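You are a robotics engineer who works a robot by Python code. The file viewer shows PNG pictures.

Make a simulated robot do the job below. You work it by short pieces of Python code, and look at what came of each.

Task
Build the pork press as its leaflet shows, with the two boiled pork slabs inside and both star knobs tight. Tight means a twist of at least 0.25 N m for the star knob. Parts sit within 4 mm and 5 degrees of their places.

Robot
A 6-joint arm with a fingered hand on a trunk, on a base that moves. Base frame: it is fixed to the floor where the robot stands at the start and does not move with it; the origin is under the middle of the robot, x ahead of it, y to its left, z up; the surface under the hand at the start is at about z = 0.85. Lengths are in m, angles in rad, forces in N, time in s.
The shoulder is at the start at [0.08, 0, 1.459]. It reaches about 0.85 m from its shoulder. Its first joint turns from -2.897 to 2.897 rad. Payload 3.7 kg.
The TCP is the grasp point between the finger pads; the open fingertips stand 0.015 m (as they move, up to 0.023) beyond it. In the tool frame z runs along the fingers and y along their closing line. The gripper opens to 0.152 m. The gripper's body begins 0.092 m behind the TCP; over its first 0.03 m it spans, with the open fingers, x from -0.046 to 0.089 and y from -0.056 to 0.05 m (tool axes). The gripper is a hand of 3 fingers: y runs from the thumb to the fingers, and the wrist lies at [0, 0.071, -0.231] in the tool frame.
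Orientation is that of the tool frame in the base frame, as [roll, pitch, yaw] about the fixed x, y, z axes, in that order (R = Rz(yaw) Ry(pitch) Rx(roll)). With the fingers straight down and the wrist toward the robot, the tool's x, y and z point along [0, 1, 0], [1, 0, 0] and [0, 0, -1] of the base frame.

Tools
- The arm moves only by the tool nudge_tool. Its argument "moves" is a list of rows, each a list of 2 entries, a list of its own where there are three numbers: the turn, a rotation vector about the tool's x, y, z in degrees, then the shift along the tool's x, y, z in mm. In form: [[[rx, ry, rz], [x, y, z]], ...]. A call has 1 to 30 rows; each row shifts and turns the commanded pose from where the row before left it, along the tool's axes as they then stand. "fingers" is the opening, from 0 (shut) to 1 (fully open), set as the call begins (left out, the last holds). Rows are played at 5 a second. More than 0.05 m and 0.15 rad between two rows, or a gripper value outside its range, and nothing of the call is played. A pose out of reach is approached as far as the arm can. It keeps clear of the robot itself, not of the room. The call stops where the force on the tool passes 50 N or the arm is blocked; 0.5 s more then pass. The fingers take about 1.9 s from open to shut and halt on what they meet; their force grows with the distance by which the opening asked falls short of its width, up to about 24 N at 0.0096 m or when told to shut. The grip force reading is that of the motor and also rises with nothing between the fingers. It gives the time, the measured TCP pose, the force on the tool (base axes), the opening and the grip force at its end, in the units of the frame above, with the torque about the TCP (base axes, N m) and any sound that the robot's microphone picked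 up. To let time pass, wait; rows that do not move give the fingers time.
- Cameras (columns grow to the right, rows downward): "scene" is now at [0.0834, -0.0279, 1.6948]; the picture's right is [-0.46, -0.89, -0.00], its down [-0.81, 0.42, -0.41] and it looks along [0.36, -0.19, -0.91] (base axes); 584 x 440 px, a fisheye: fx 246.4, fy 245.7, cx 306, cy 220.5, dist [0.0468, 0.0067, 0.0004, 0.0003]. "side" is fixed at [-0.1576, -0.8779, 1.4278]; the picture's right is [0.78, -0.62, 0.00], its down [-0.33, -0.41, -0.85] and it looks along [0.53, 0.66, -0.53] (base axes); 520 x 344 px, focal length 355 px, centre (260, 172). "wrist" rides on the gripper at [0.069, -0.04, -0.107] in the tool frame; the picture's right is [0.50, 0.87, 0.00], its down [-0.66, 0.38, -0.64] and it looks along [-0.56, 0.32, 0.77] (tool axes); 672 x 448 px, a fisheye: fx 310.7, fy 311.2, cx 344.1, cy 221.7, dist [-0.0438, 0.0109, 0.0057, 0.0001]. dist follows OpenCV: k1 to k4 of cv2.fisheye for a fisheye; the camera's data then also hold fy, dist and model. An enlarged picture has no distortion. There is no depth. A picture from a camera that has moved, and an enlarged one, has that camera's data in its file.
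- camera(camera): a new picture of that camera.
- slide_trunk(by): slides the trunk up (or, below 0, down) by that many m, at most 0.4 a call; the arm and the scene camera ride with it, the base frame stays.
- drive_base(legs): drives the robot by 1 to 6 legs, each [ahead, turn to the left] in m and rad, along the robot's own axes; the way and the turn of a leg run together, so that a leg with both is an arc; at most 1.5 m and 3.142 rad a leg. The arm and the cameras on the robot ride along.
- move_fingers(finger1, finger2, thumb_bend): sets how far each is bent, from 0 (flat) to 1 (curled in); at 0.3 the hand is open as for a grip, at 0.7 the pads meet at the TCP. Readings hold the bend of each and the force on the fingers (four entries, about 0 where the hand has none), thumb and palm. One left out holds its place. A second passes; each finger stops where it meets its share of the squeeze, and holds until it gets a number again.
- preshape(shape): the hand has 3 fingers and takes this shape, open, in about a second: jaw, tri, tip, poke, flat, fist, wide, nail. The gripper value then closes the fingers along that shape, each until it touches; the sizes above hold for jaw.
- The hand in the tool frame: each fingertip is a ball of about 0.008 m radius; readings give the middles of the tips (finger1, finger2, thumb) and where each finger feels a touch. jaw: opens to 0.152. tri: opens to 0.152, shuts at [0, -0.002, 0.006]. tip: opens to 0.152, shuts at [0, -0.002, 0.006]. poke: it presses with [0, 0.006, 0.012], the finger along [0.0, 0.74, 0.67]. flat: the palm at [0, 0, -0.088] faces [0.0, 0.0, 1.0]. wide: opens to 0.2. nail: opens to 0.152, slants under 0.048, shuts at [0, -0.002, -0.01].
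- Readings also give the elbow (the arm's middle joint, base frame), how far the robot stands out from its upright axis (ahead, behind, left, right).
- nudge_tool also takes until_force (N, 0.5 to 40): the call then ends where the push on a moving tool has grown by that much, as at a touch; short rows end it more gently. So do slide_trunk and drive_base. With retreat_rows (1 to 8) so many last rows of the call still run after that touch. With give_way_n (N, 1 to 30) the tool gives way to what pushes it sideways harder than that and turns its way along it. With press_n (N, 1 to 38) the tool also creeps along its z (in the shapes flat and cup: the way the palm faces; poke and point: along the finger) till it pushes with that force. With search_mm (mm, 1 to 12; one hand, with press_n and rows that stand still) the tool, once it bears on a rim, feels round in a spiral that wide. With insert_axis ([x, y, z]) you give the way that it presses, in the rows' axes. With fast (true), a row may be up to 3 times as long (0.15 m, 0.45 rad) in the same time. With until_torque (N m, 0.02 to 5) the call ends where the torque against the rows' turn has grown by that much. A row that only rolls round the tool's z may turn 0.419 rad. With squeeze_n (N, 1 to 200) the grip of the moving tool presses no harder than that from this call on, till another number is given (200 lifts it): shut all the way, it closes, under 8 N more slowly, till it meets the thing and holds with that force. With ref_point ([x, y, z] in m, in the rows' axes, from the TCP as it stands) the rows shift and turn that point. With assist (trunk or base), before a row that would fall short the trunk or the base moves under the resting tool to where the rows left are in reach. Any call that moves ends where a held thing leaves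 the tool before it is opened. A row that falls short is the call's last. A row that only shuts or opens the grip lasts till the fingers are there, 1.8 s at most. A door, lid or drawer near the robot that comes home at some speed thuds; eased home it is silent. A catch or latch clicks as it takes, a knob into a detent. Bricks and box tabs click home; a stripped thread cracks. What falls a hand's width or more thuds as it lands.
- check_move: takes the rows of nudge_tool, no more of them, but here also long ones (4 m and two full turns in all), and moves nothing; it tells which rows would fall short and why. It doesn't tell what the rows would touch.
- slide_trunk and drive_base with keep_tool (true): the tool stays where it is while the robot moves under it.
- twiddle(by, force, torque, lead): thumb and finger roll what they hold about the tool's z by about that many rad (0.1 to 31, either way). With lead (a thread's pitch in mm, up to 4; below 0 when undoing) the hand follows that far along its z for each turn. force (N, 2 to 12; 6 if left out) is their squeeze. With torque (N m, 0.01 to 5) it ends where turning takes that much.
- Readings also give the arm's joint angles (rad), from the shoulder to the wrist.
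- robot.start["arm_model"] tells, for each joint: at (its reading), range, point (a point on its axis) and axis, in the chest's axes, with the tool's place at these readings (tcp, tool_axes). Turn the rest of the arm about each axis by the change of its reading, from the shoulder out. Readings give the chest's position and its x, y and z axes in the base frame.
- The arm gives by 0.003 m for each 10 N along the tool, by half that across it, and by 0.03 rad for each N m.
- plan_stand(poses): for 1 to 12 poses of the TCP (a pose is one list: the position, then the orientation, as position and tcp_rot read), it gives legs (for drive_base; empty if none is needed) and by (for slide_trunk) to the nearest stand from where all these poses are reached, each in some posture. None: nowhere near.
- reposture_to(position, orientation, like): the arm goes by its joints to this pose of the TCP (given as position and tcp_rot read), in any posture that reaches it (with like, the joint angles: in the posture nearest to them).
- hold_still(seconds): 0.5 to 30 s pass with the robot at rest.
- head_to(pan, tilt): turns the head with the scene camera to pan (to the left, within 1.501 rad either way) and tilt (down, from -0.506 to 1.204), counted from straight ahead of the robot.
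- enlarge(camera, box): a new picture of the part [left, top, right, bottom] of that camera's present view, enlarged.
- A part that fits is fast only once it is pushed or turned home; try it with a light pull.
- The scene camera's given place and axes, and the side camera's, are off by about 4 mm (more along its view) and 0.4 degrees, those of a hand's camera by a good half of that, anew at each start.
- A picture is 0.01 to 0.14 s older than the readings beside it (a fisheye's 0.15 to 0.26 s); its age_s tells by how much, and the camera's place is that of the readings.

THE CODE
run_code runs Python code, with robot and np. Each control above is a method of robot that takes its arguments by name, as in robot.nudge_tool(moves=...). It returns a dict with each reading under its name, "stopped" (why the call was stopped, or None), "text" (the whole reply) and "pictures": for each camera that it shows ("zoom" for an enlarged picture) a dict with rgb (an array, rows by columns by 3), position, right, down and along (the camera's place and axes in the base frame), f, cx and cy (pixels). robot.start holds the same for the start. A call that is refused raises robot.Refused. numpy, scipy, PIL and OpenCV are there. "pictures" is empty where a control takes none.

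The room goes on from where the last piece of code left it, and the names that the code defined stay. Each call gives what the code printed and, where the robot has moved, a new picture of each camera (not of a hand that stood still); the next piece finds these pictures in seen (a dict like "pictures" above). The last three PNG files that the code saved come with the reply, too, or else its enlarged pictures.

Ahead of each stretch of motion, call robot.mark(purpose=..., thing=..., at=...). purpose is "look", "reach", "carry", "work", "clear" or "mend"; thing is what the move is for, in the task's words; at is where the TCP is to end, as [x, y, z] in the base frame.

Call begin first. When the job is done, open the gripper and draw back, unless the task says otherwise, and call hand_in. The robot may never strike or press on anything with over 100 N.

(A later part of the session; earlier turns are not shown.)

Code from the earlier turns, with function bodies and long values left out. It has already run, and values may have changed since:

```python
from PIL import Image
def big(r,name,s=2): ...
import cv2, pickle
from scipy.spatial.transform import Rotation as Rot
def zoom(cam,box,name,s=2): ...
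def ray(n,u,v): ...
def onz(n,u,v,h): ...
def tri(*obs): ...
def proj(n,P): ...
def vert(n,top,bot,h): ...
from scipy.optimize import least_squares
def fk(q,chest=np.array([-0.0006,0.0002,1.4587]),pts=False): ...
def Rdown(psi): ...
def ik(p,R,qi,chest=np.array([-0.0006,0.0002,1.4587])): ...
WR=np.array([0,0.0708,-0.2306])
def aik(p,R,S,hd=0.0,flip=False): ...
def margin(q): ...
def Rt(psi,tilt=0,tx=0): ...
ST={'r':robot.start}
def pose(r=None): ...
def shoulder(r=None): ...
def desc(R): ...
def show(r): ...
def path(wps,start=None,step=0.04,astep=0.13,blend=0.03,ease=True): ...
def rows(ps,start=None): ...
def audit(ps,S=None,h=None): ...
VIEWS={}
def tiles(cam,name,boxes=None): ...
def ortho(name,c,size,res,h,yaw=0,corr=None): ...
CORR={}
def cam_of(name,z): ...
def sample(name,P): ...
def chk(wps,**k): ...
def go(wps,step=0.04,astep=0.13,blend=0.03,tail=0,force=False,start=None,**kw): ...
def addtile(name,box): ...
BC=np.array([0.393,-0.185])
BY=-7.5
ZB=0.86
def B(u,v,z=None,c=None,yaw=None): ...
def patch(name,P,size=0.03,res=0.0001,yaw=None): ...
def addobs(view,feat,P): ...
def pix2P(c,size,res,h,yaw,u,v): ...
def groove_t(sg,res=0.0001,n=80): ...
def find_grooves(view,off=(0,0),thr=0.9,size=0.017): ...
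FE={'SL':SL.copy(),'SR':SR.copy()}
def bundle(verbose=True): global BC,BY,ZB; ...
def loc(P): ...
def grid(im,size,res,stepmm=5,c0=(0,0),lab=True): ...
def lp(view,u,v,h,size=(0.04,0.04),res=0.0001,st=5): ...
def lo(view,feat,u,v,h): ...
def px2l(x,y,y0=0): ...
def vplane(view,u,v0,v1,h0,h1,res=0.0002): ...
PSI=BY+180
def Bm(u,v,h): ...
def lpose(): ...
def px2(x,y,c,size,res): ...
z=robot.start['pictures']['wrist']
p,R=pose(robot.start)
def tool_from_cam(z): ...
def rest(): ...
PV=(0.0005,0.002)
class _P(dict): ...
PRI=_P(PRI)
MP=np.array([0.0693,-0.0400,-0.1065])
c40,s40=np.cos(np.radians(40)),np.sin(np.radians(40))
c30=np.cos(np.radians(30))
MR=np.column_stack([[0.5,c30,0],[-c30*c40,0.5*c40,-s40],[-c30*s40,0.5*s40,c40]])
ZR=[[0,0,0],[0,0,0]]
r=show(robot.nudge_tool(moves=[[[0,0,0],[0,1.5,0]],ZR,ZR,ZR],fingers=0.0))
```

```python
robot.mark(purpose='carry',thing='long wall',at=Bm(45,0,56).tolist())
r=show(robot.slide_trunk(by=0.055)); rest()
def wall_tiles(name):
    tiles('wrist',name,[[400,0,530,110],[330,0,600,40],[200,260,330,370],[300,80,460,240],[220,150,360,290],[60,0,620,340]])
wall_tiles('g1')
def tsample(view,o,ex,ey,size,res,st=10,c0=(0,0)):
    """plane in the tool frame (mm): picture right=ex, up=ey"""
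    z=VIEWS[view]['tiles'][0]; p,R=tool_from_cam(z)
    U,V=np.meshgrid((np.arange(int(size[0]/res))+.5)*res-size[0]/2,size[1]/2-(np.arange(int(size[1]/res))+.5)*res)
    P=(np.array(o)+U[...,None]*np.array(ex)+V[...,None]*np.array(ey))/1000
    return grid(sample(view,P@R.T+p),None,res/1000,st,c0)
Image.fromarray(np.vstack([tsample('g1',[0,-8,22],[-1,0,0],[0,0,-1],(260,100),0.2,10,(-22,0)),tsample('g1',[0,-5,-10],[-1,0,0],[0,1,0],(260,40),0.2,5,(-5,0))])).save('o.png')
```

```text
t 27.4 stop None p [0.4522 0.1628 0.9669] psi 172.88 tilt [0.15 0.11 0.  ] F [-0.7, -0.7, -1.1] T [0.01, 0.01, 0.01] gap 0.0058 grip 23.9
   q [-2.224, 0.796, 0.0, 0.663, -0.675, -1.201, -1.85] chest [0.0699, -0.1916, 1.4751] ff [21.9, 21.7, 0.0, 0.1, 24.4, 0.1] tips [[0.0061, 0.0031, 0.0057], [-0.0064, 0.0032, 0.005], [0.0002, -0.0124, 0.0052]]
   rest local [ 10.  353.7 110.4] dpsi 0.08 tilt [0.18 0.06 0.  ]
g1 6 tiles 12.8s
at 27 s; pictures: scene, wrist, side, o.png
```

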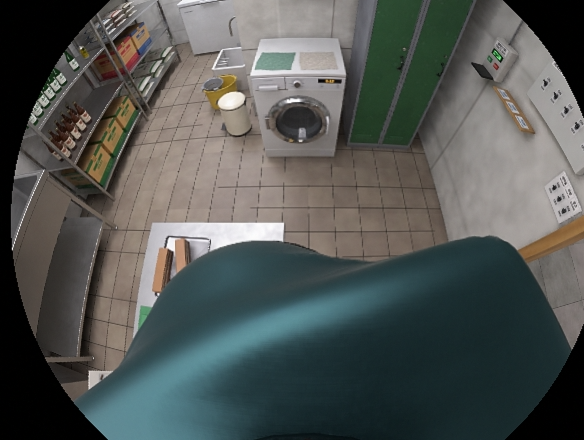

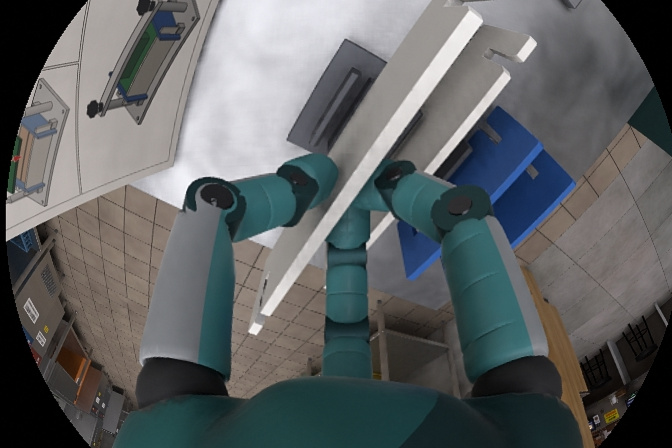

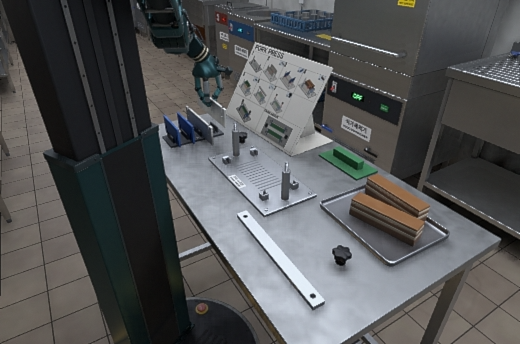

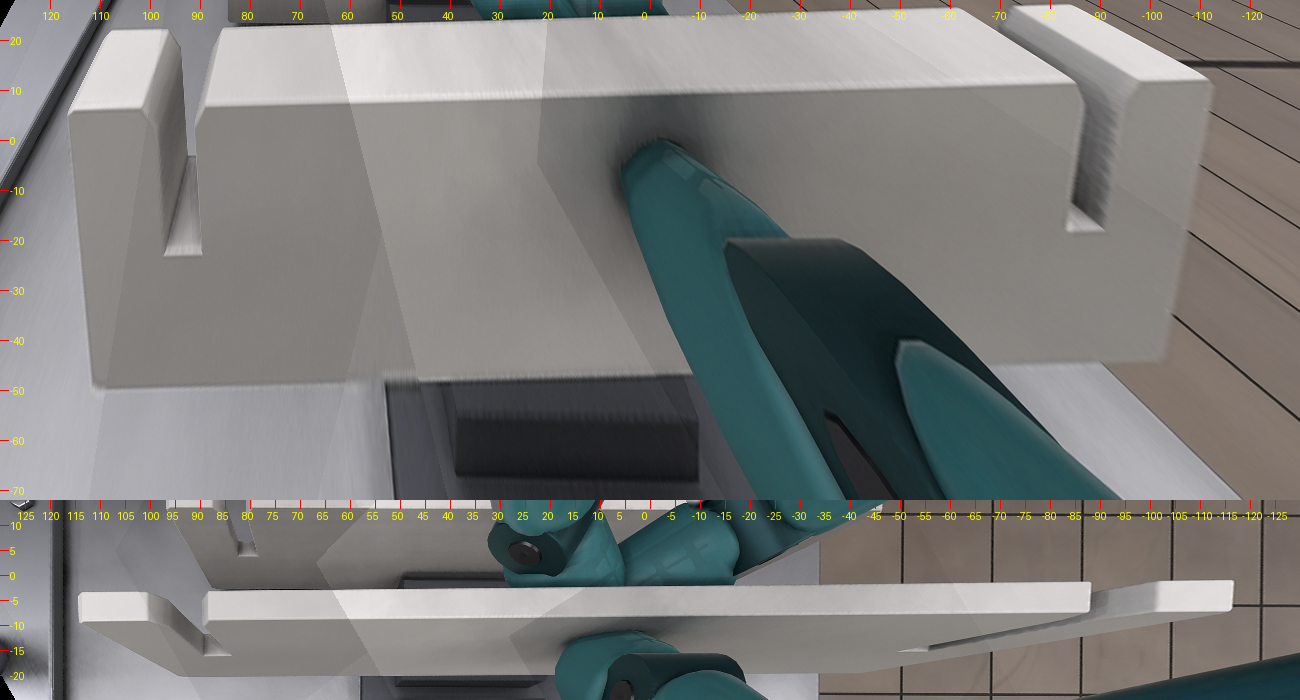

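```python
def pix_of(cam,P):
    z=robot.camera(camera=cam)['pictures'][cam]; R=np.column_stack([z['right'],z['down'],z['along']]); q=(np.atleast_2d(P)-z['position'])@R
    if 'dist' in z:
        rr=np.hypot(q[:,0],q[:,1]); th=np.arctan2(rr,q[:,2]); k=z['dist']; td=th*(1+k[0]*th**2+k[1]*th**4+k[2]*th**6+k[3]*th**8)
        return np.c_[z['cx']+z['f']*td*q[:,0]/rr,z['cy']+z['fy']*td*q[:,1]/rr]
    return np.c_[z['cx']+z['f']*q[:,0]/q[:,2],z['cy']+z['f']*q[:,1]/q[:,2]]
def side_tiles(name,Ps):
    uv=pix_of('side',np.array(Ps)); a=np.floor(uv.min(0)-6).astype(int); b=np.ceil(uv.max(0)+6).astype(int)
    nx=max(1,int(np.ceil((b[0]-a[0]-10)/76))); ny=max(1,int(np.ceil((b[1]-a[1]-7)/50)))
    x0=int((a[0]+b[0])/2-(nx*76+10)/2); y0=int((a[1]+b[1])/2-(ny*50+7)/2)
    tiles('side',name,[[x0+76*i,y0+50*j,x0+76*i+86,y0+50*j+57] for i in range(nx) for j in range(ny)])
def prism(poly,t0,t1,skip=()):
    """polygon in the x-z plane (counter-clockwise, mm), extruded along y; edges as (a,b,n1,n2)"""
    E=[]; n=len(poly); N=[]
    for i in range(n):
        a,b=np.array(poly[i],float),np.array(poly[(i+1)%n],float); d=b-a; N.append(np.array([d[1],0,-d[0]])/np.linalg.norm(d))
    for i in range(n):
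        a,b=poly[i],poly[(i+1)%n]
        for y,s in ((t0,-1),(t1,1)): E.append((np.array([a[0],y,a[1]])/1e3,np.array([b[0],y,b[1]])/1e3,np.array([0,s,0.]),N[i]))
        E.append((np.array([a[0],t0,a[1]])/1e3,np.array([a[0],t1,a[1]])/1e3,N[i-1],N[i]))
    return E
def box(l,w,h,z0=0): return prism([(-l/2,z0),(l/2,z0),(l/2,z0+h),(-l/2,z0+h)],-w/2,w/2)
LW=prism([(-112.4,0),(112.4,0),(112.4,66),(95.6,66),(95.6,32),(88,32),(88,66),(-88,66),(-88,32),(-95.6,32),(-95.6,66),(-112.4,66)],-3,3)
BW=prism([(-70.2,0),(-53.1,0),(-53.1,34),(-45.4,34),(-45.4,0),(45.4,0),(45.4,34),(53.1,34),(53.1,0),(70.2,0),(70.2,66),(-70.2,66)],-3,3)
def fit(E,p,R,views,ws=(3,2,1.2,0.8,0.6),prior=(0.004,0.06),wt=None,verbose=True):
    p=np.array(p,float);R=np.array(R);p0=p.copy();R0=R.copy()
    for w in ws:
        A=[];b=[];W=[];tag=[]
        for v in views:
            c,_=cam_of(v,VIEWS[v]['tiles'][0]); X=[];T=[]
            for a,e,n1,n2 in E:
                L=np.linalg.norm(e-a); k=max(1,int(L/0.006))
                if L<0.005: continue
                for s in (np.arange(k)+.5)/k:
                    x=p+R@(a+(e-a)*s); d=(c-x)/np.linalg.norm(c-x)
                    if max((R@n1)@d,(R@n2)@d)>0.05: X.append(x);T.append(R@(e-a)/L)
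            X=np.array(X);T=np.array(T); N=np.cross(T,X-c); N/=np.linalg.norm(N,axis=1)[:,None]
            s=np.linspace(-w-0.4,w+0.4,int((2*w+0.8)/0.05)+1)/1000
            im=np.stack([sample(v,X[:,None]+s[None,:,None]*N[:,None]+o*T[:,None]).astype(np.float32) for o in (-0.0015,-0.00075,0,0.00075,0.0015)])
            bad=(im.sum(3)==0).any((0,2)); im=im.mean(0)
            teal=((im[...,1]>im[...,0]*1.35+4)&(im[...,2]>im[...,0]*1.3+4)&(np.abs(im[...,1]-im[...,2])<0.18*im[...,1])).any(1)
            from scipy.ndimage import gaussian_filter1d
            g=np.linalg.norm(gaussian_filter1d(im,3 if VIEWS[v]['cam']=='wrist' else 5,axis=1,order=1),axis=2)
            sc=np.sqrt(g)*np.exp(-0.5*(s/(w*0.0012))**2); pk=np.zeros_like(g,bool); pk[:,8:-8]=(g[:,8:-8]>=g[:,7:-9])&(g[:,8:-8]>=g[:,9:-7]); sc[~pk]=0
            j=sc.argmax(1); ok=~bad&~teal&(g[np.arange(len(j)),j]>0.5)&(sc.max(1)>0)
            for x,n,jj in zip(X[ok],N[ok],j[ok]):
                A.append(np.r_[n,np.cross(x-p,n)]);b.append(s[jj]);W.append(1/(wt or {}).get(v,0.0002 if VIEWS[v]['cam']=='wrist' else 0.0005));tag.append(v)
        A=np.array(A);b=np.array(b);W=np.array(W); Pw=np.diag(np.r_[[1/prior[0]]*3,[1/prior[1]]*3]); pb=Pw@np.r_[p0-p,Rot.from_matrix(R0@R.T).as_rotvec()]; x=np.zeros(6)
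        for it in range(15):
            e=b-A@x; ww=W/np.sqrt(1+(e/(w*0.0003))**2)
            x=np.linalg.lstsq(np.vstack([A*ww[:,None],Pw]),np.r_[b*ww,pb],rcond=None)[0]
        p=p+x[:3];R=Rot.from_rotvec(x[3:]).as_matrix()@R
    if verbose:
        e=b-A@x; tag=np.array(tag); print('   fit',{v:(int((tag==v).sum()),round(float(np.median(np.abs(e[tag==v])))*1000,2)) for v in views if (tag==v).any()})
    return p,R
def overlay(view,objs,center,half=0.13,n=700,up=(0,0,1),aspect=0.6):
    c,_=cam_of(view,VIEWS[view]['tiles'][0]); d=np.array(center)-c; D=np.linalg.norm(d); d/=D
    ex=np.cross(d,up); ex/=np.linalg.norm(ex); ey=np.cross(d,ex); m=int(n*aspect); k=2*half/n
    U,V=np.meshgrid((np.arange(n)+.5-n/2)*k,(np.arange(m)+.5-m/2)*k)
    im=np.ascontiguousarray(sample(view,center+U[...,None]*ex+V[...,None]*ey))
    for E,p,R in objs:
        for a,e,n1,n2 in E:
            L=np.linalg.norm(e-a)
            for s in np.linspace(0,1,max(2,int(L/0.004))):
                x=p+R@(a+(e-a)*s); q=x-c
                if max((R@n1)@-q,(R@n2)@-q)>0 and q@d>0.01:
                    uv=np.array([q@ex,q@ey])/(q@d)*D/k+[n/2-.5,m/2-.5]; cv2.circle(im,tuple((uv*16).astype(int).tolist()),12,(255,0,0),-1,cv2.LINE_AA,4)
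    return im
def RL(): return Rot.from_euler('z',BY,degrees=True).as_matrix()
def Rz(a): return Rot.from_euler('z',a,degrees=True).as_matrix()
def lrep(p,R,Rn): print('   part local',loc(p).round(1),'rot about u,v,z',np.degrees(RL().T@Rot.from_matrix(R@Rn.T).as_rotvec()).round(2))
RW=RL()@Rz(90)
pw=Bm(14.5,353,55); side_tiles('gs1',[pw+RW@[x,0,z] for x in (-.113,.113) for z in (0,.066)])
pw,Rw=fit(LW,pw,RW,['g1','gs1']); lrep(pw,Rw,RW)
p1,R1=fit(LW,pw,Rw,['g1']); lrep(p1,R1,RW)
Image.fromarray(np.hstack([overlay('g1',[(LW,pw,Rw)],pw+[0,0,0.04],0.16,800,up=(-1,0,0)),overlay('gs1',[(LW,pw,Rw)],pw+[0,0,0.03],0.1,800)])).save('o.png')
```

```text
gs1 1 tiles 0.9s
   fit {'g1': (143, 0.06), 'gs1': (92, 0.13)}
   part local [ 13.5 352.3  55.4] rot about u,v,z [1.43 1.82 0.12]
   fit {'g1': (142, 0.06)}
   part local [ 13.5 352.3  55.2] rot about u,v,z [1.49 1.81 0.11]
at 27 s; pictures: o.png
```

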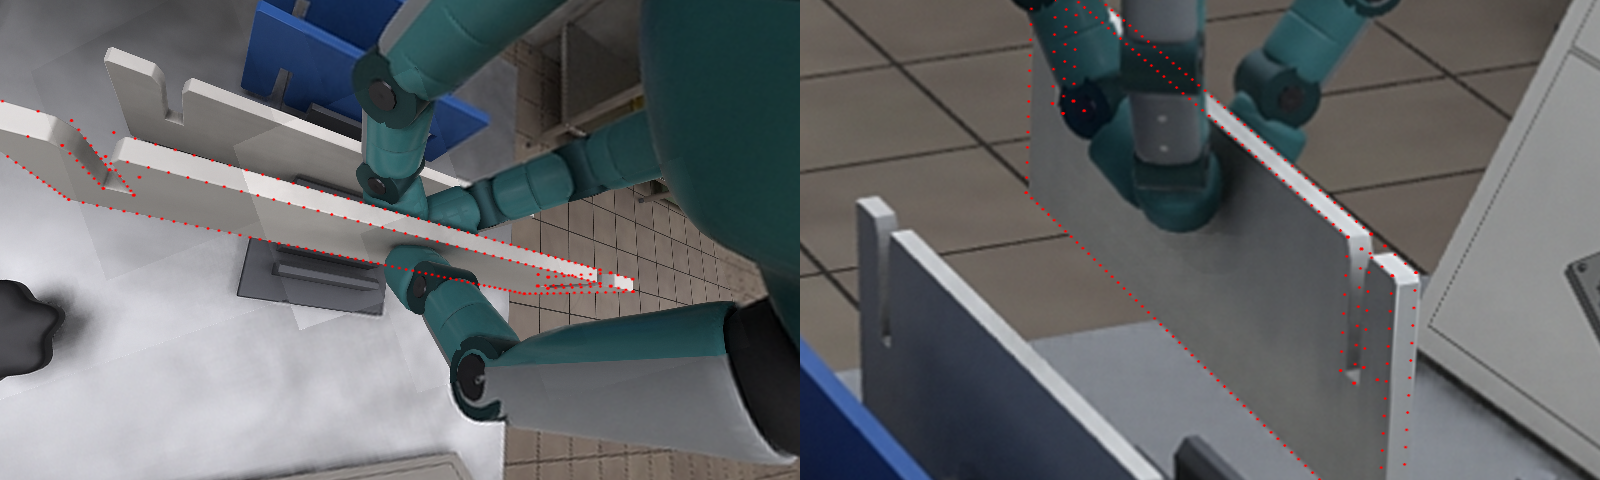

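```python
HOLD={}
def sethold(p,R,view):
    tp,tR=tool_from_cam(VIEWS[view]['tiles'][0]); HOLD['p']=tR.T@(p-tp); HOLD['R']=tR.T@R; print('   in hand',(HOLD['p']*1000).round(1),np.degrees(Rot.from_matrix(HOLD['R']).as_rotvec()).round(1))
def tool_for(p,R): tR=R@HOLD['R'].T; return (p-tR@HOLD['p'],tR)
def part_now(tp=None):
    tp,tR=tp or rest(); return tp+tR@HOLD['p'],tR@HOLD['R']
sethold(pw,Rw,'g1')
wp=[tool_for(Bm(49,290,60),RW),tool_for(Bm(49.2,15,55),RW),tool_for(Bm(49.2,0,27),RW)]
audit(path(wp+[tool_for(Bm(49.2,0,0),RW)]))
r=go(wp,blend=0.02,start=ST['rest']); pw,Rw=part_now(); lrep(pw,Rw,RW)
```

```text
in hand [ 1.3 -3.3 55. ] [  0.1 178.5  -3.1]
[0.459 0.146 0.968] 173 [-2.2   0.73  0.8  -0.66 -1.24 -1.92] 0.42
[0.47  0.111 0.971] 173 [-2.15  0.63  0.99 -0.65 -1.29 -2.02] 0.61
[0.473 0.076 0.972] 173 [-2.1   0.53  1.18 -0.63 -1.33 -2.11] 0.68
[0.469 0.04  0.971] 173 [-2.06  0.43  1.35 -0.61 -1.36 -2.19] 0.64
[0.464 0.003 0.971] 173 [-2.01  0.34  1.5  -0.58 -1.38 -2.27] 0.63
[ 0.46  -0.033  0.97 ] 173 [-1.95  0.25  1.62 -0.55 -1.38 -2.34] 0.63
[ 0.455 -0.069  0.969] 173 [-1.88  0.18  1.73 -0.52 -1.37 -2.41] 0.59
[ 0.45  -0.105  0.969] 173 [-1.8   0.1   1.82 -0.47 -1.36 -2.49] 0.52
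[ 0.446 -0.142  0.968] 173 [-1.71  0.04  1.89 -0.42 -1.33 -2.57] 0.43
[ 0.442 -0.173  0.958] 173 [-1.62 -0.01  1.92 -0.37 -1.27 -2.64] 0.36
[ 0.44  -0.188  0.93 ] 173 [-1.57 -0.05  1.85 -0.36 -1.16 -2.65] 0.36
[ 0.44  -0.189  0.912] 173 [-1.57 -0.05  1.78 -0.37 -1.09 -2.62] 0.38
t 30.0 stop None p [ 0.4409 -0.19    0.9392] psi 172.41 tilt [1.69 1.38 0.02] F [0.8, -0.8, -1.1] T [0.02, -0.01, -0.03] gap 0.0058 grip 24.2
   q [-1.564, -0.04, 0.0, 1.874, -0.347, -1.192, -2.66] chest [0.0696, -0.1919, 1.4751] ff [0.1, 0.0, 0.0, 0.0, 23.8, 0.0] tips [[0.0048, 0.0035, 0.0041], [-0.005, 0.0033, 0.0057], [0.0002, -0.0124, 0.0052]]
   err mm [ 1.2 -0.8 -0.2] deg [ 0.16  0.28 -0.25] rows 11
   rest local [44.3  0.9 81.9] dpsi -0.33 tilt [1.73 1.28 0.02]
   part local [49.2 -1.6 27. ] rot about u,v,z [ 0.22  0.26 -0.31]
at 30 s; pictures: scene, wrist, side
```

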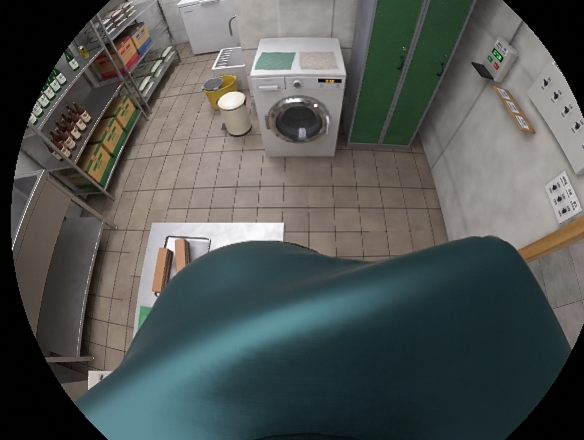

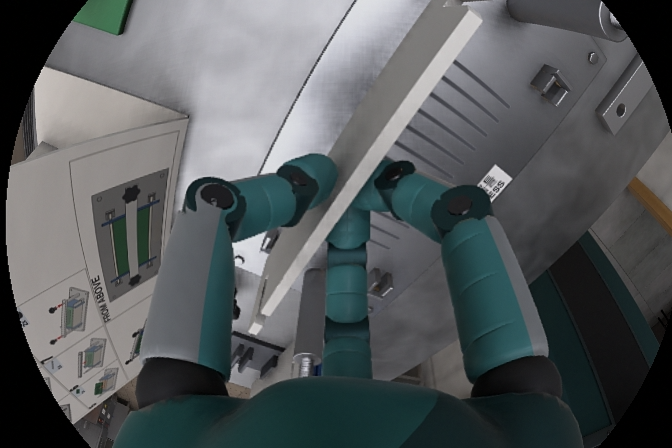

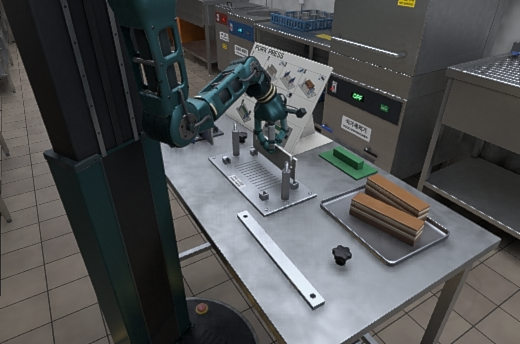

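```python
def xf(E,R=np.eye(3),t=(0,0,0)): t=np.array(t)/1e3; return [(R@a+t,R@b+t,R@n1,R@n2) for a,b,n1,n2 in E]
def flat(a,b): return (np.array(a)/1e3,np.array(b)/1e3,np.array([0,0,1.]),np.array([0,0,1.]))
PL=[]
for i in range(12):
    for d in (-1.5,1.5): PL.append(flat([-36,(i-5.5)*13.692+d,0],[36,(i-5.5)*13.692+d,0]))
for su in (1,-1):
    for sv in (1,-1): PL+=xf(box(19,20,18),t=(su*49.2,sv*109.4,0))
PL+=box(168.4,334,8,-8)
def plate_fit(view):
    """sets this view's correction so that the plate lies where the fit of all views has it"""
    CORR.pop('@'+view,None); p0=Bm(0,0,0); p,R=fit(PL,p0,RL(),[view],ws=(2.5,1.5,1,0.6),prior=(0.001,0.005)); lrep(p,R,RL())
    c,Rc=cam_of(view,VIEWS[view]['tiles'][0]); D=RL()@R.T; c2=p0+D@(c-p); CORR['@'+view]=np.r_[Rc.T@(c2-c),Rot.from_matrix(Rc.T@D@Rc).as_rotvec()]
for v in ('w2','w3'): 
    p,R=fit(PL,Bm(0,0,0),RL(),[v],ws=(1.5,1,0.6),prior=(0.001,0.005)); lrep(p,R,RL())
wall_tiles('g2'); addtile('g2',[450,20,600,170]); addtile('g2',[330,220,440,330])
side_tiles('gs2',[pw+Rw@[x,0,z] for x in (-.12,.12) for z in (-0.03,.066)])
p1,R1=fit(LW,pw,Rw,['g2']); lrep(p1,R1,RW); sethold(p1,R1,'g2')
plate_fit('g2')
pw,Rw=fit(LW,p1,R1,['g2','gs2']); lrep(pw,Rw,RW)
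ob=[(LW,pw,Rw),(PL,Bm(0,0,0),RL())]
Image.fromarray(np.hstack([overlay('g2',ob,Bm(49,-50,30),0.17,800,up=(-1,0,0),aspect=0.8),overlay('gs2',ob,pw+[0,0,0.0],0.1,800,aspect=0.8)])).save('o.png')
```

```text
fit {'w2': (397, 0.11)}
   part local [ 0.4  0.3 -0.9] rot about u,v,z [0.46 0.44 0.1 ]
   fit {'w3': (437, 0.12)}
   part local [0.  0.  0.2] rot about u,v,z [0.4  0.25 0.06]
g2 6 tiles 16.0s
gs2 2 tiles 2.5s
   fit {'g2': (145, 0.06)}
   part local [49.5 -1.6 26.9] rot about u,v,z [ 0.27  0.13 -0.28]
   in hand [ 1.2 -3.5 55.2] [  0.1 178.4  -2.9]
   fit {'g2': (321, 0.12)}
   part local [-0.7 -1.  -0.9] rot about u,v,z [-0.11 -0.19 -0.28]
   fit {'g2': (142, 0.08), 'gs2': (103, 0.17)}
   part local [50.  -0.7 26.5] rot about u,v,z [ 0.49  0.19 -0.05]
at 30 s; pictures: o.png
```

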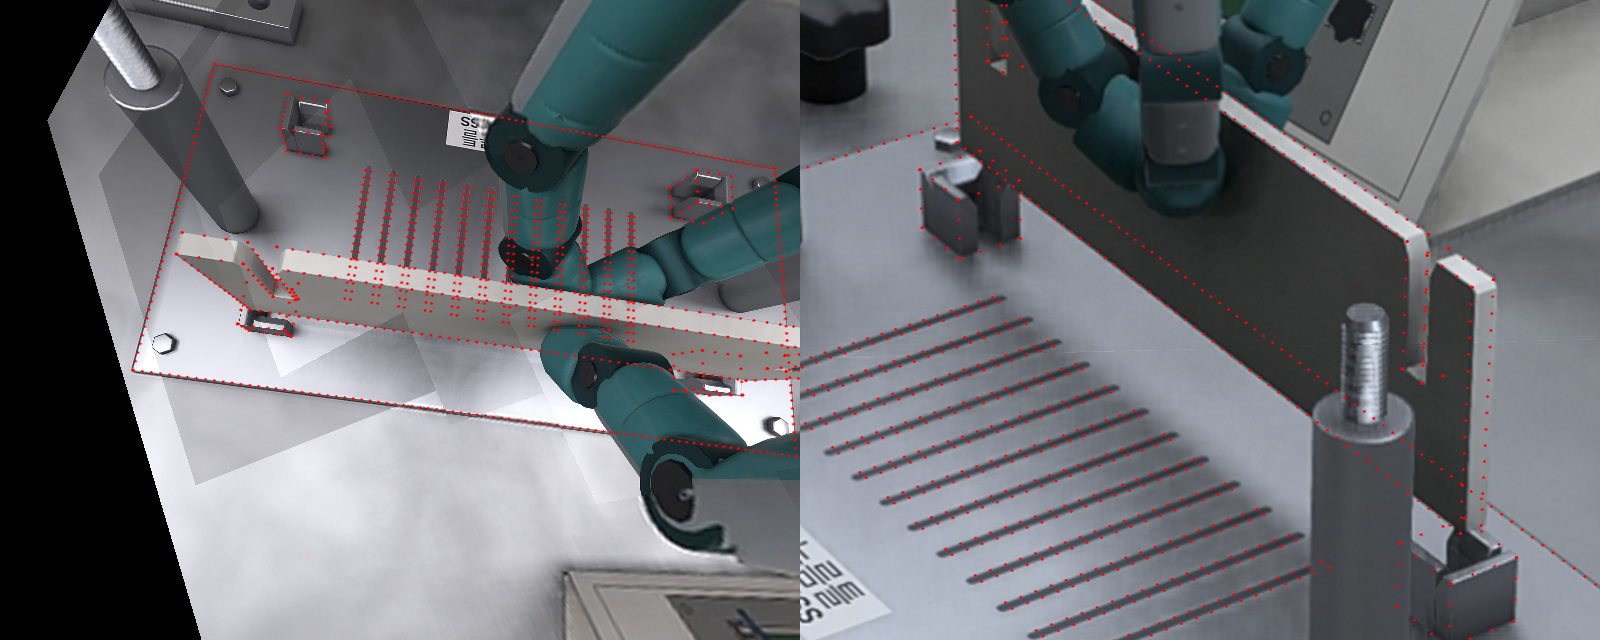

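```python
def move_part(cur,targets,step=0.01,**kw):
    """cur: part's measured pose; targets: list of part poses. The tool makes the same rigid motion."""
    tp,tR=ST['rest']; wp=[]
    for p,R in targets:
        D=R@cur[1].T; wp.append((p+D@(tp-cur[0]),D@tR))
    return go(wp,step=step,blend=0.002,start=(tp,tR),**kw)
r=move_part((pw,Rw),[(Bm(49.2,0,21),RW),(Bm(49.2,0,-2.0),RW)],step=0.006,until_force=6); print(r['text'].split('\n')[0:3]); 
pw,Rw=part_now(); lrep(pw,Rw,RW)
side_tiles('gs2',[pw+Rw@[x,0,z] for x in (-.12,.12) for z in (0,.066)])
pw,Rw=fit(LW,pw,Rw,['gs2'],prior=(0.001,0.01)); lrep(pw,Rw,RW)
Image.fromarray(overlay('gs2',[(LW,Bm(49.2,0,0),RW)],Bm(49,0,25),0.12,1000,aspect=0.8)).save('o.png')
```

```text
t 32.2 stop stopped in row 6: the force on the tool changed by as much as was asked; the commanded pose now lies on the row's line, as far along as the tool got p [ 0.4391 -0.1866  0.9136] psi 172.50 tilt [2.21 1.89 0.04] F [0.3, -0.8, 0.2] T [-0.02, 0.0, 0.02] gap 0.0059 grip 24.4
   q [-1.583, -0.047, 0.0, 1.78, -0.387, -1.1, -2.602] chest [0.0695, -0.192, 1.475] ff [0.0, 0.1, 0.0, 0.0, 24.6, 0.0] tips [[0.0048, 0.0035, 0.0041], [-0.005, 0.0033, 0.0057], [0.0002, -0.0124, 0.0052]]
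   err mm [0.1 3.1 2.7] deg [-0.16 -0.27  0.09] rows 6
['clock: 32.2', 'position: [0.4391, -0.1866, 0.9136]', 'tcp_rot: [-3.103, -0.033, -1.703]']
   rest local [43.3  4.  54.9] dpsi -0.15 tilt [2.24 1.85 0.04]
   part local [49.  1.  0.] rot about u,v,z [-0.3  -0.38 -0.13]
gs2 2 tiles 1.9s
   fit {'gs2': (116, 0.05)}
   part local [50.2  0.4  0.2] rot about u,v,z [-0.04 -0.28  0.01]
at 32 s; pictures: scene, wrist, side, o.png
```

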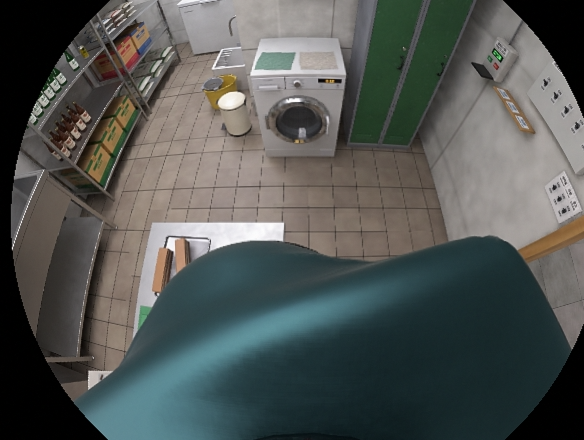

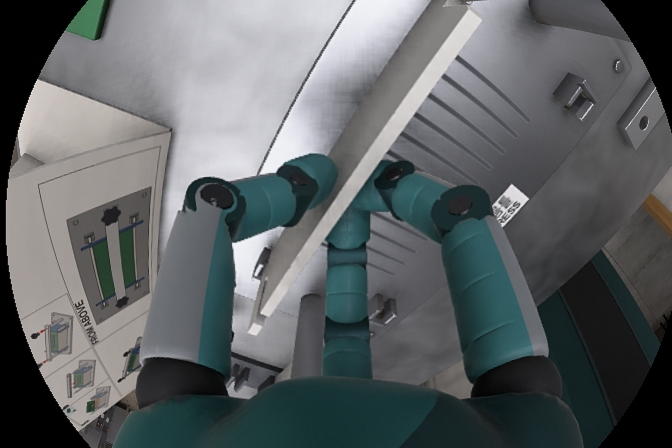

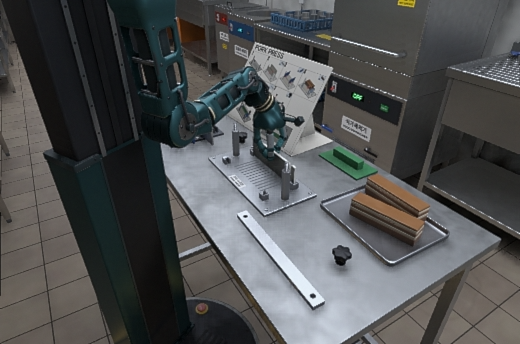

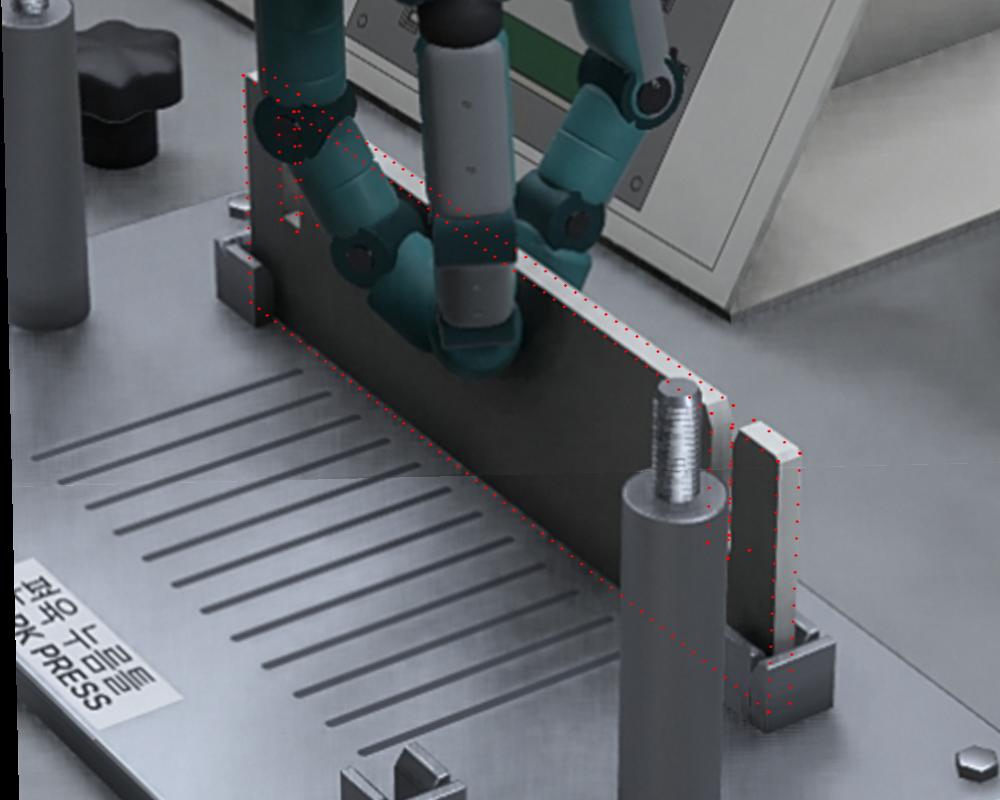

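```python
robot.mark(purpose='clear',thing='long wall',at=Bm(44,0,100).tolist())
r=show(robot.nudge_tool(moves=[ZR],fingers=0.25))
robot.mark(purpose='reach',thing='long wall',at=Bm(-39.5,353,54).tolist())
p,R=rest()
wp=[(p+[0,0,0.05],R),(Bm(30,70,142),Rt(PSI)),(Bm(-10,200,142),Rt(PSI)),(Bm(-39.5,335,122),Rt(PSI)),(Bm(-39.5,353,93),Rt(PSI))]
r=go(wp,step=0.045,blend=0.025,start=(p,R)); rest()
wall_tiles('g3')
pw,Rw=fit(LW,Bm(-35.1,353,-2),RW,['g3'],prior=(0.002,0.01)); lrep(pw,Rw,RW)
```

```text
t 33.7 stop None p [ 0.439  -0.1866  0.9134] psi 172.50 tilt [2.21 1.89 0.04] F [-0.6, -0.7, -0.1] T [0.02, 0.02, -0.01] gap 0.0381 grip 0.1
   q [-1.585, -0.047, 0.0, 1.778, -0.389, -1.1, -2.602] chest [0.0694, -0.192, 1.4751] ff [0.0, 0.1, 0.0, 0.0, 0.1, 0.0] tips [[0.0227, 0.0122, 0.0059], [-0.0239, 0.0146, 0.0059], [0.0007, -0.027, 0.0058]]
   rest local [43.3  4.1 54.7] dpsi -0.14 tilt [2.25 1.87 0.04]
[ 0.439 -0.188  0.934] 173 [-1.58 -0.04  1.86 -0.37 -1.17 -2.64] 0.36
[ 0.438 -0.173  0.969] 173 [-1.62 -0.01  1.96 -0.37 -1.32 -2.65] 0.35
[ 0.435 -0.136  0.99 ] 173 [-1.72  0.05  1.98 -0.4  -1.43 -2.59] 0.41
[ 0.43  -0.095  1.   ] 173 [-1.83  0.11  1.94 -0.45 -1.5  -2.51] 0.50
[ 0.423 -0.052  1.   ] 173 [-1.95  0.17  1.87 -0.5  -1.53 -2.41] 0.47
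[ 0.415 -0.009  0.999] 173 [-2.05  0.23  1.77 -0.55 -1.56 -2.31] 0.45
[0.41  0.034 0.996] 173 [-2.13  0.31  1.64 -0.59 -1.55 -2.22] 0.45
[0.406 0.077 0.99 ] 173 [-2.2   0.41  1.47 -0.61 -1.53 -2.12] 0.48
[0.402 0.12  0.984] 173 [-2.26  0.51  1.27 -0.63 -1.48 -2.02] 0.53
[0.4   0.157 0.968] 173 [-2.3   0.63  0.99 -0.66 -1.38 -1.89] 0.56
[0.402 0.169 0.951] 173 [-2.31  0.69  0.8  -0.68 -1.29 -1.8 ] 0.42
Traceback (most recent call last):
  File "code34", line 7, in <module>
    r=go(wp,step=0.045,blend=0.025,start=(p,R)); rest()
  File "code16", line 9, in go
    audit(ps); raise RuntimeError(t)
               ^^^^^^^^^^^^^^^^^^^^^
RuntimeError: would fall short: row 10, 11 (row 10: the arm would meet the robot's body; short by 0.02 m and 0.0 rad; no clear posture reaches the last pose from here; it does with the base -0.1 m ahead and 0.0 to the left; it does with the tool turned by [0.209, 0.157, 0.0] rad about the base axes; with assist the robot looks for a place from which the rows are in reach)
fingertips at the last pose, as now bent (base frame): [[0.385, 0.147, 0.944], [0.39, 0.194, 0.944], [0.428, 0.165, 0.944]]
at 34 s; pictures: scene, wrist, side
```

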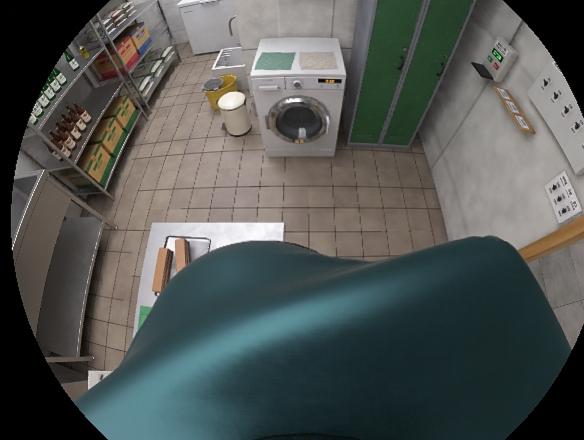

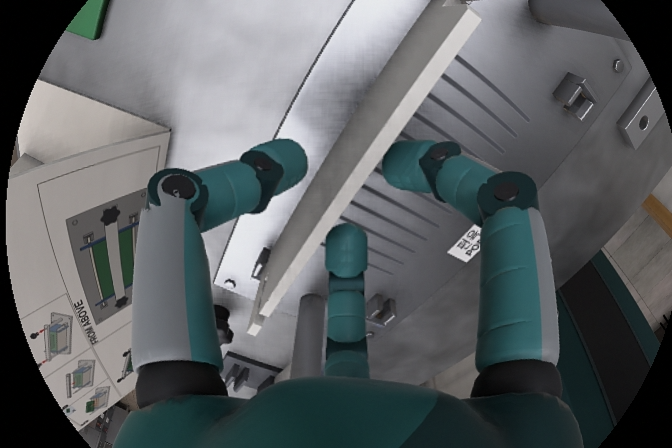

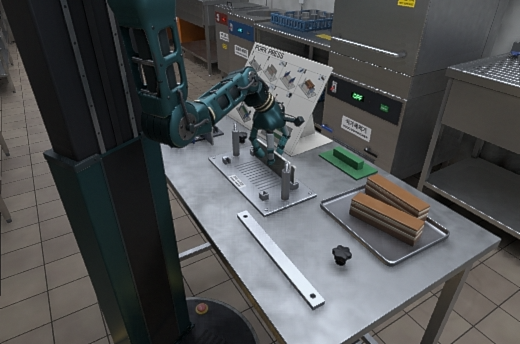

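```python
p,R=rest()
for tl in (-10,-15,-20,-25):
    Rg=Rt(PSI,tl)
    wp=[(p+[0,0,0.05],R),(Bm(30,70,142),Rt(PSI,tl/2)),(Bm(-10,200,142),Rg),(Bm(-39.5,335,122),Rg),(Bm(-39.5,351,93),Rg),(Bm(-39.5,351,54),Rg),(Bm(-39.5,351,110),Rg),(Bm(-54,200,115),Rg),(Bm(-54,0,110),Rg),(Bm(-54,0,55),Rg)]
    ps=path(wp,step=0.045,blend=0.02); print(tl,(Rg@WR).round(3),robot.check_move(moves=rows(ps))['text'].split('\n')[0]); audit([wp[5],wp[8],wp[9]])
```

```text
rest local [43.3  4.1 54.7] dpsi -0.14 tilt [2.25 1.87 0.04]
-10 [-0.075 -0.031  0.227] every row is in reach
[0.401 0.167 0.912] 173 [-2.28  0.55  0.91 -0.66 -1.11 -1.7 ] 0.52
[ 0.342 -0.179  0.968] 173 [-1.55 -0.33  2.24 -0.17 -1.21 -2.62] 0.32
[ 0.342 -0.179  0.913] 173 [-1.55 -0.35  2.04 -0.19 -1.   -2.58] 0.42
-15 [-0.078 -0.05   0.223] every row is in reach
[0.401 0.167 0.912] 173 [-2.26  0.48  1.02 -0.63 -1.06 -1.69] 0.60
[ 0.342 -0.179  0.968] 173 [-1.45 -0.36  2.24 -0.04 -1.15 -2.69] 0.31
[ 0.342 -0.179  0.913] 173 [-1.45 -0.37  2.04 -0.04 -0.93 -2.68] 0.32
-20 [-0.08  -0.069  0.217] every row is in reach
[0.401 0.167 0.912] 173 [-2.25  0.41  1.11 -0.6  -1.   -1.67] 0.62
[ 0.342 -0.179  0.968] 173 [-1.34 -0.38  2.23  0.11 -1.09 -2.78] 0.22
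[ 0.342 -0.179  0.913] 173 [-1.34 -0.39  2.03  0.13 -0.88 -2.81] 0.19
-25 [-0.083 -0.088  0.209] every row is in reach
[0.401 0.167 0.912] 173 [-2.23  0.36  1.17 -0.59 -0.93 -1.64] 0.63
[ 0.342 -0.179  0.968] 173 [-1.23 -0.4   2.21  0.27 -1.06 -2.89] 0.11
[ 0.342 -0.179  0.913] 173 [-1.23 -0.4   2.    0.32 -0.86 -2.96] 0.04
at 34 s; pictures: scene, wrist, side
```

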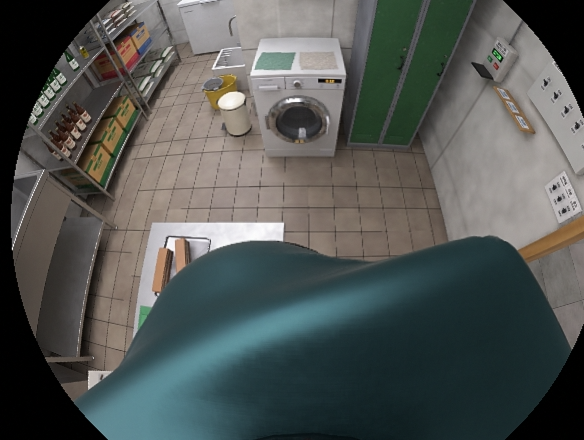

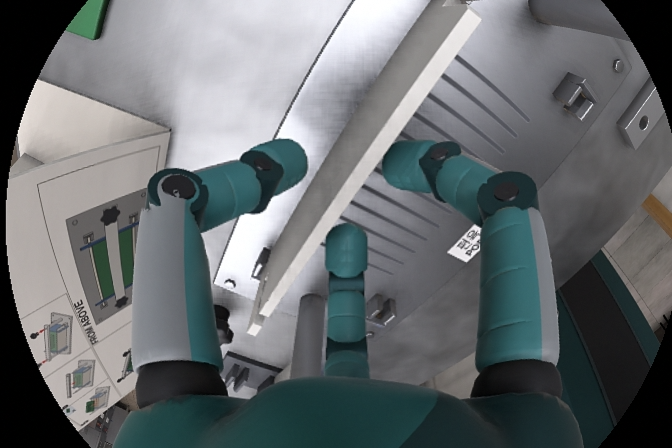

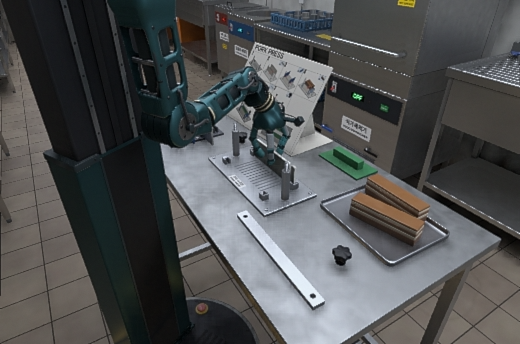

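```python
Rg=Rt(PSI,-12)
wp=[(p+[0,0,0.05],R),(Bm(30,70,142),Rt(PSI,-5)),(Bm(-10,200,142),Rg),(Bm(-39.5,335,122),Rg),(Bm(-39.5,351.5,90),Rg)]
r=go(wp,step=0.045,blend=0.025,start=(p,R),fingers=0.23); rest()
wall_tiles('g3')
pw,Rw=fit(LW,Bm(-35.1,353,-2),RW,['g3'],prior=(0.002,0.01)); lrep(pw,Rw,RW)
```

```text
t 36.3 stop None p [0.402  0.1675 0.9465] psi 172.68 tilt [  0.14 -11.97  -0.02] F [-0.6, -0.1, -0.8] T [-0.01, -0.02, 0.01] gap 0.0336 grip 0.2
   q [-2.274, 0.506, 0.0, 1.117, -0.606, -1.208, -1.792] chest [0.0687, -0.1951, 1.4755] ff [0.1, 0.1, 0.1, 0.0, 0.0, 0.0] tips [[0.0223, 0.0138, 0.0063], [-0.0218, 0.0128, 0.0072], [-0.0003, -0.0265, 0.006]]
   err mm [ 0.5  0.1 -1. ] deg [-0.04 -0.14  0.09] rows 11
   rest local [-39.6 352.1  89.9] dpsi -0.08 tilt [ -0.11 -12.     0.01]
g3 6 tiles 12.9s
   fit {'g3': (153, 0.06)}
   part local [-35.8 351.4  -0. ] rot about u,v,z [ 0.02  0.07 -0.24]
at 36 s; pictures: scene, wrist, side, 212_zoom.png, 213_zoom.png, 214_zoom.png
```

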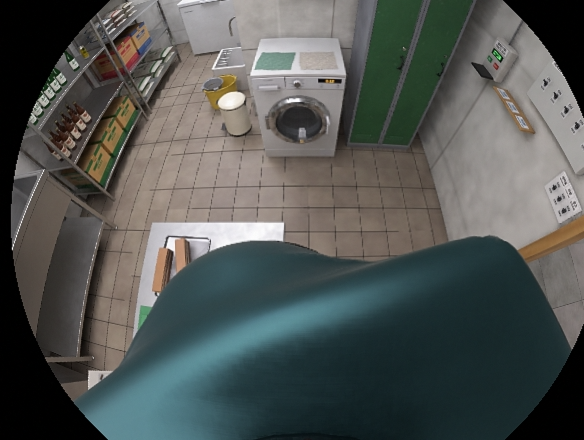

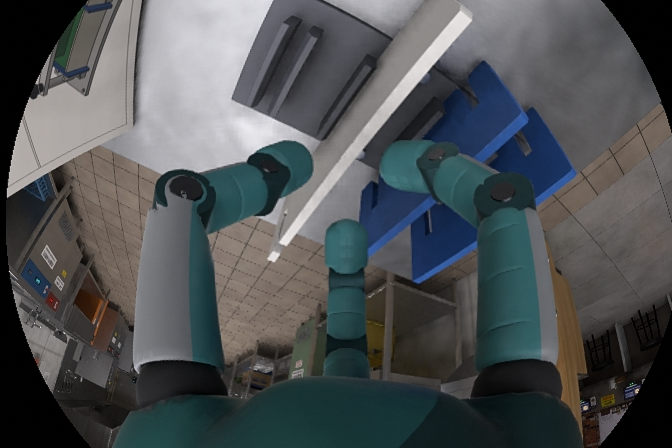

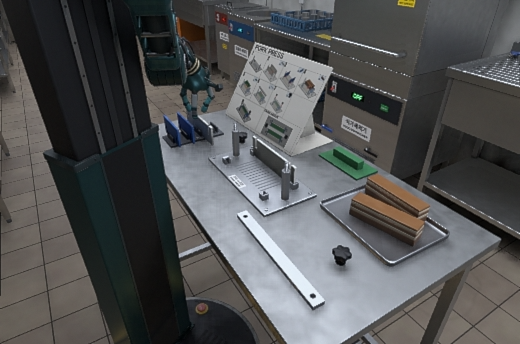

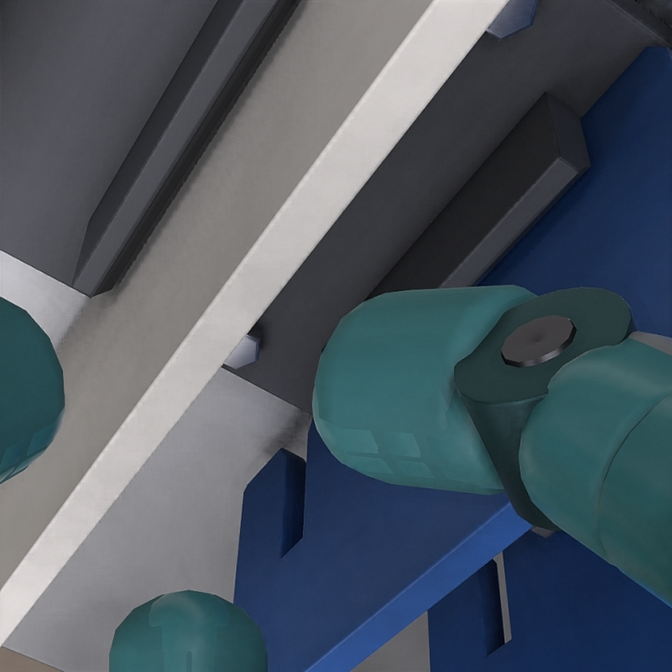

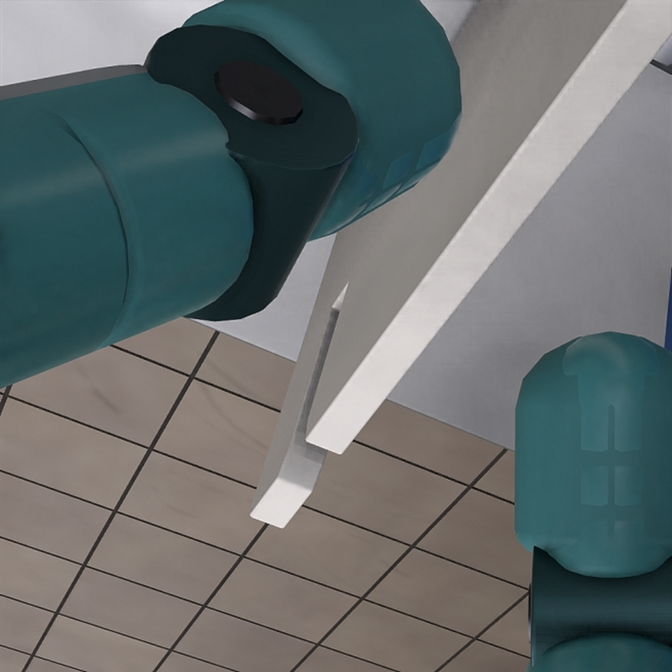

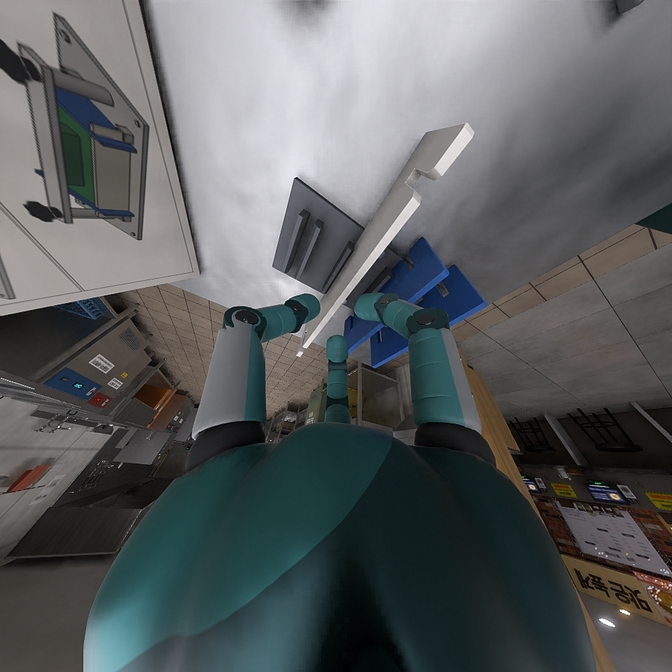

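```python
r=go([(Bm(-40.3,350.4,56),Rg)],step=0.02,start=ST['rest'],until_force=8)
if r['stopped'] is None:
    r=show(robot.nudge_tool(moves=[ZR],fingers=0.0,squeeze_n=14)); print(r.get('touch')); rest()
```

```text
t 38.1 stop None p [0.4012 0.1661 0.9128] psi 172.68 tilt [  0.14 -11.97  -0.02] F [-0.2, -0.1, 0.4] T [-0.02, 0.02, 0.01] gap 0.0336 grip 0.0
   q [-2.274, 0.517, 0.0, 0.97, -0.641, -1.096, -1.705] chest [0.0687, -0.1948, 1.4755] ff [0.0, 0.0, 0.0, 0.0, 0.0, 0.0] tips [[0.0223, 0.0138, 0.0063], [-0.0218, 0.0128, 0.0072], [-0.0003, -0.0265, 0.006]]
   err mm [ 0.7 -0.3 -0.7] deg [-0.04 -0.14  0.09] rows 3
t 39.6 stop None p [0.4011 0.166  0.9128] psi 172.68 tilt [  0.14 -11.86  -0.02] F [0.2, -0.3, 0.2] T [-0.01, -0.04, 0.0] gap 0.008 grip 13.7
   q [-2.274, 0.517, 0.0, 0.97, -0.641, -1.098, -1.705] chest [0.0687, -0.1947, 1.4755] ff [2.7, 4.5, 0.0, 0.0, 6.6, 0.0] tips [[0.0076, 0.0051, 0.005], [-0.0076, 0.0039, 0.0054], [-0.0002, -0.0141, 0.0065]]
[[0.0068, -0.0017, 0.0048], [-0.0072, -0.0019, 0.006], [0.0005, -0.0087, 0.0063]]
   rest local [-39.8 349.1  55.8] dpsi -0.03 tilt [ -0.1  -11.95   0.01]
at 40 s; pictures: scene, wrist, side
```

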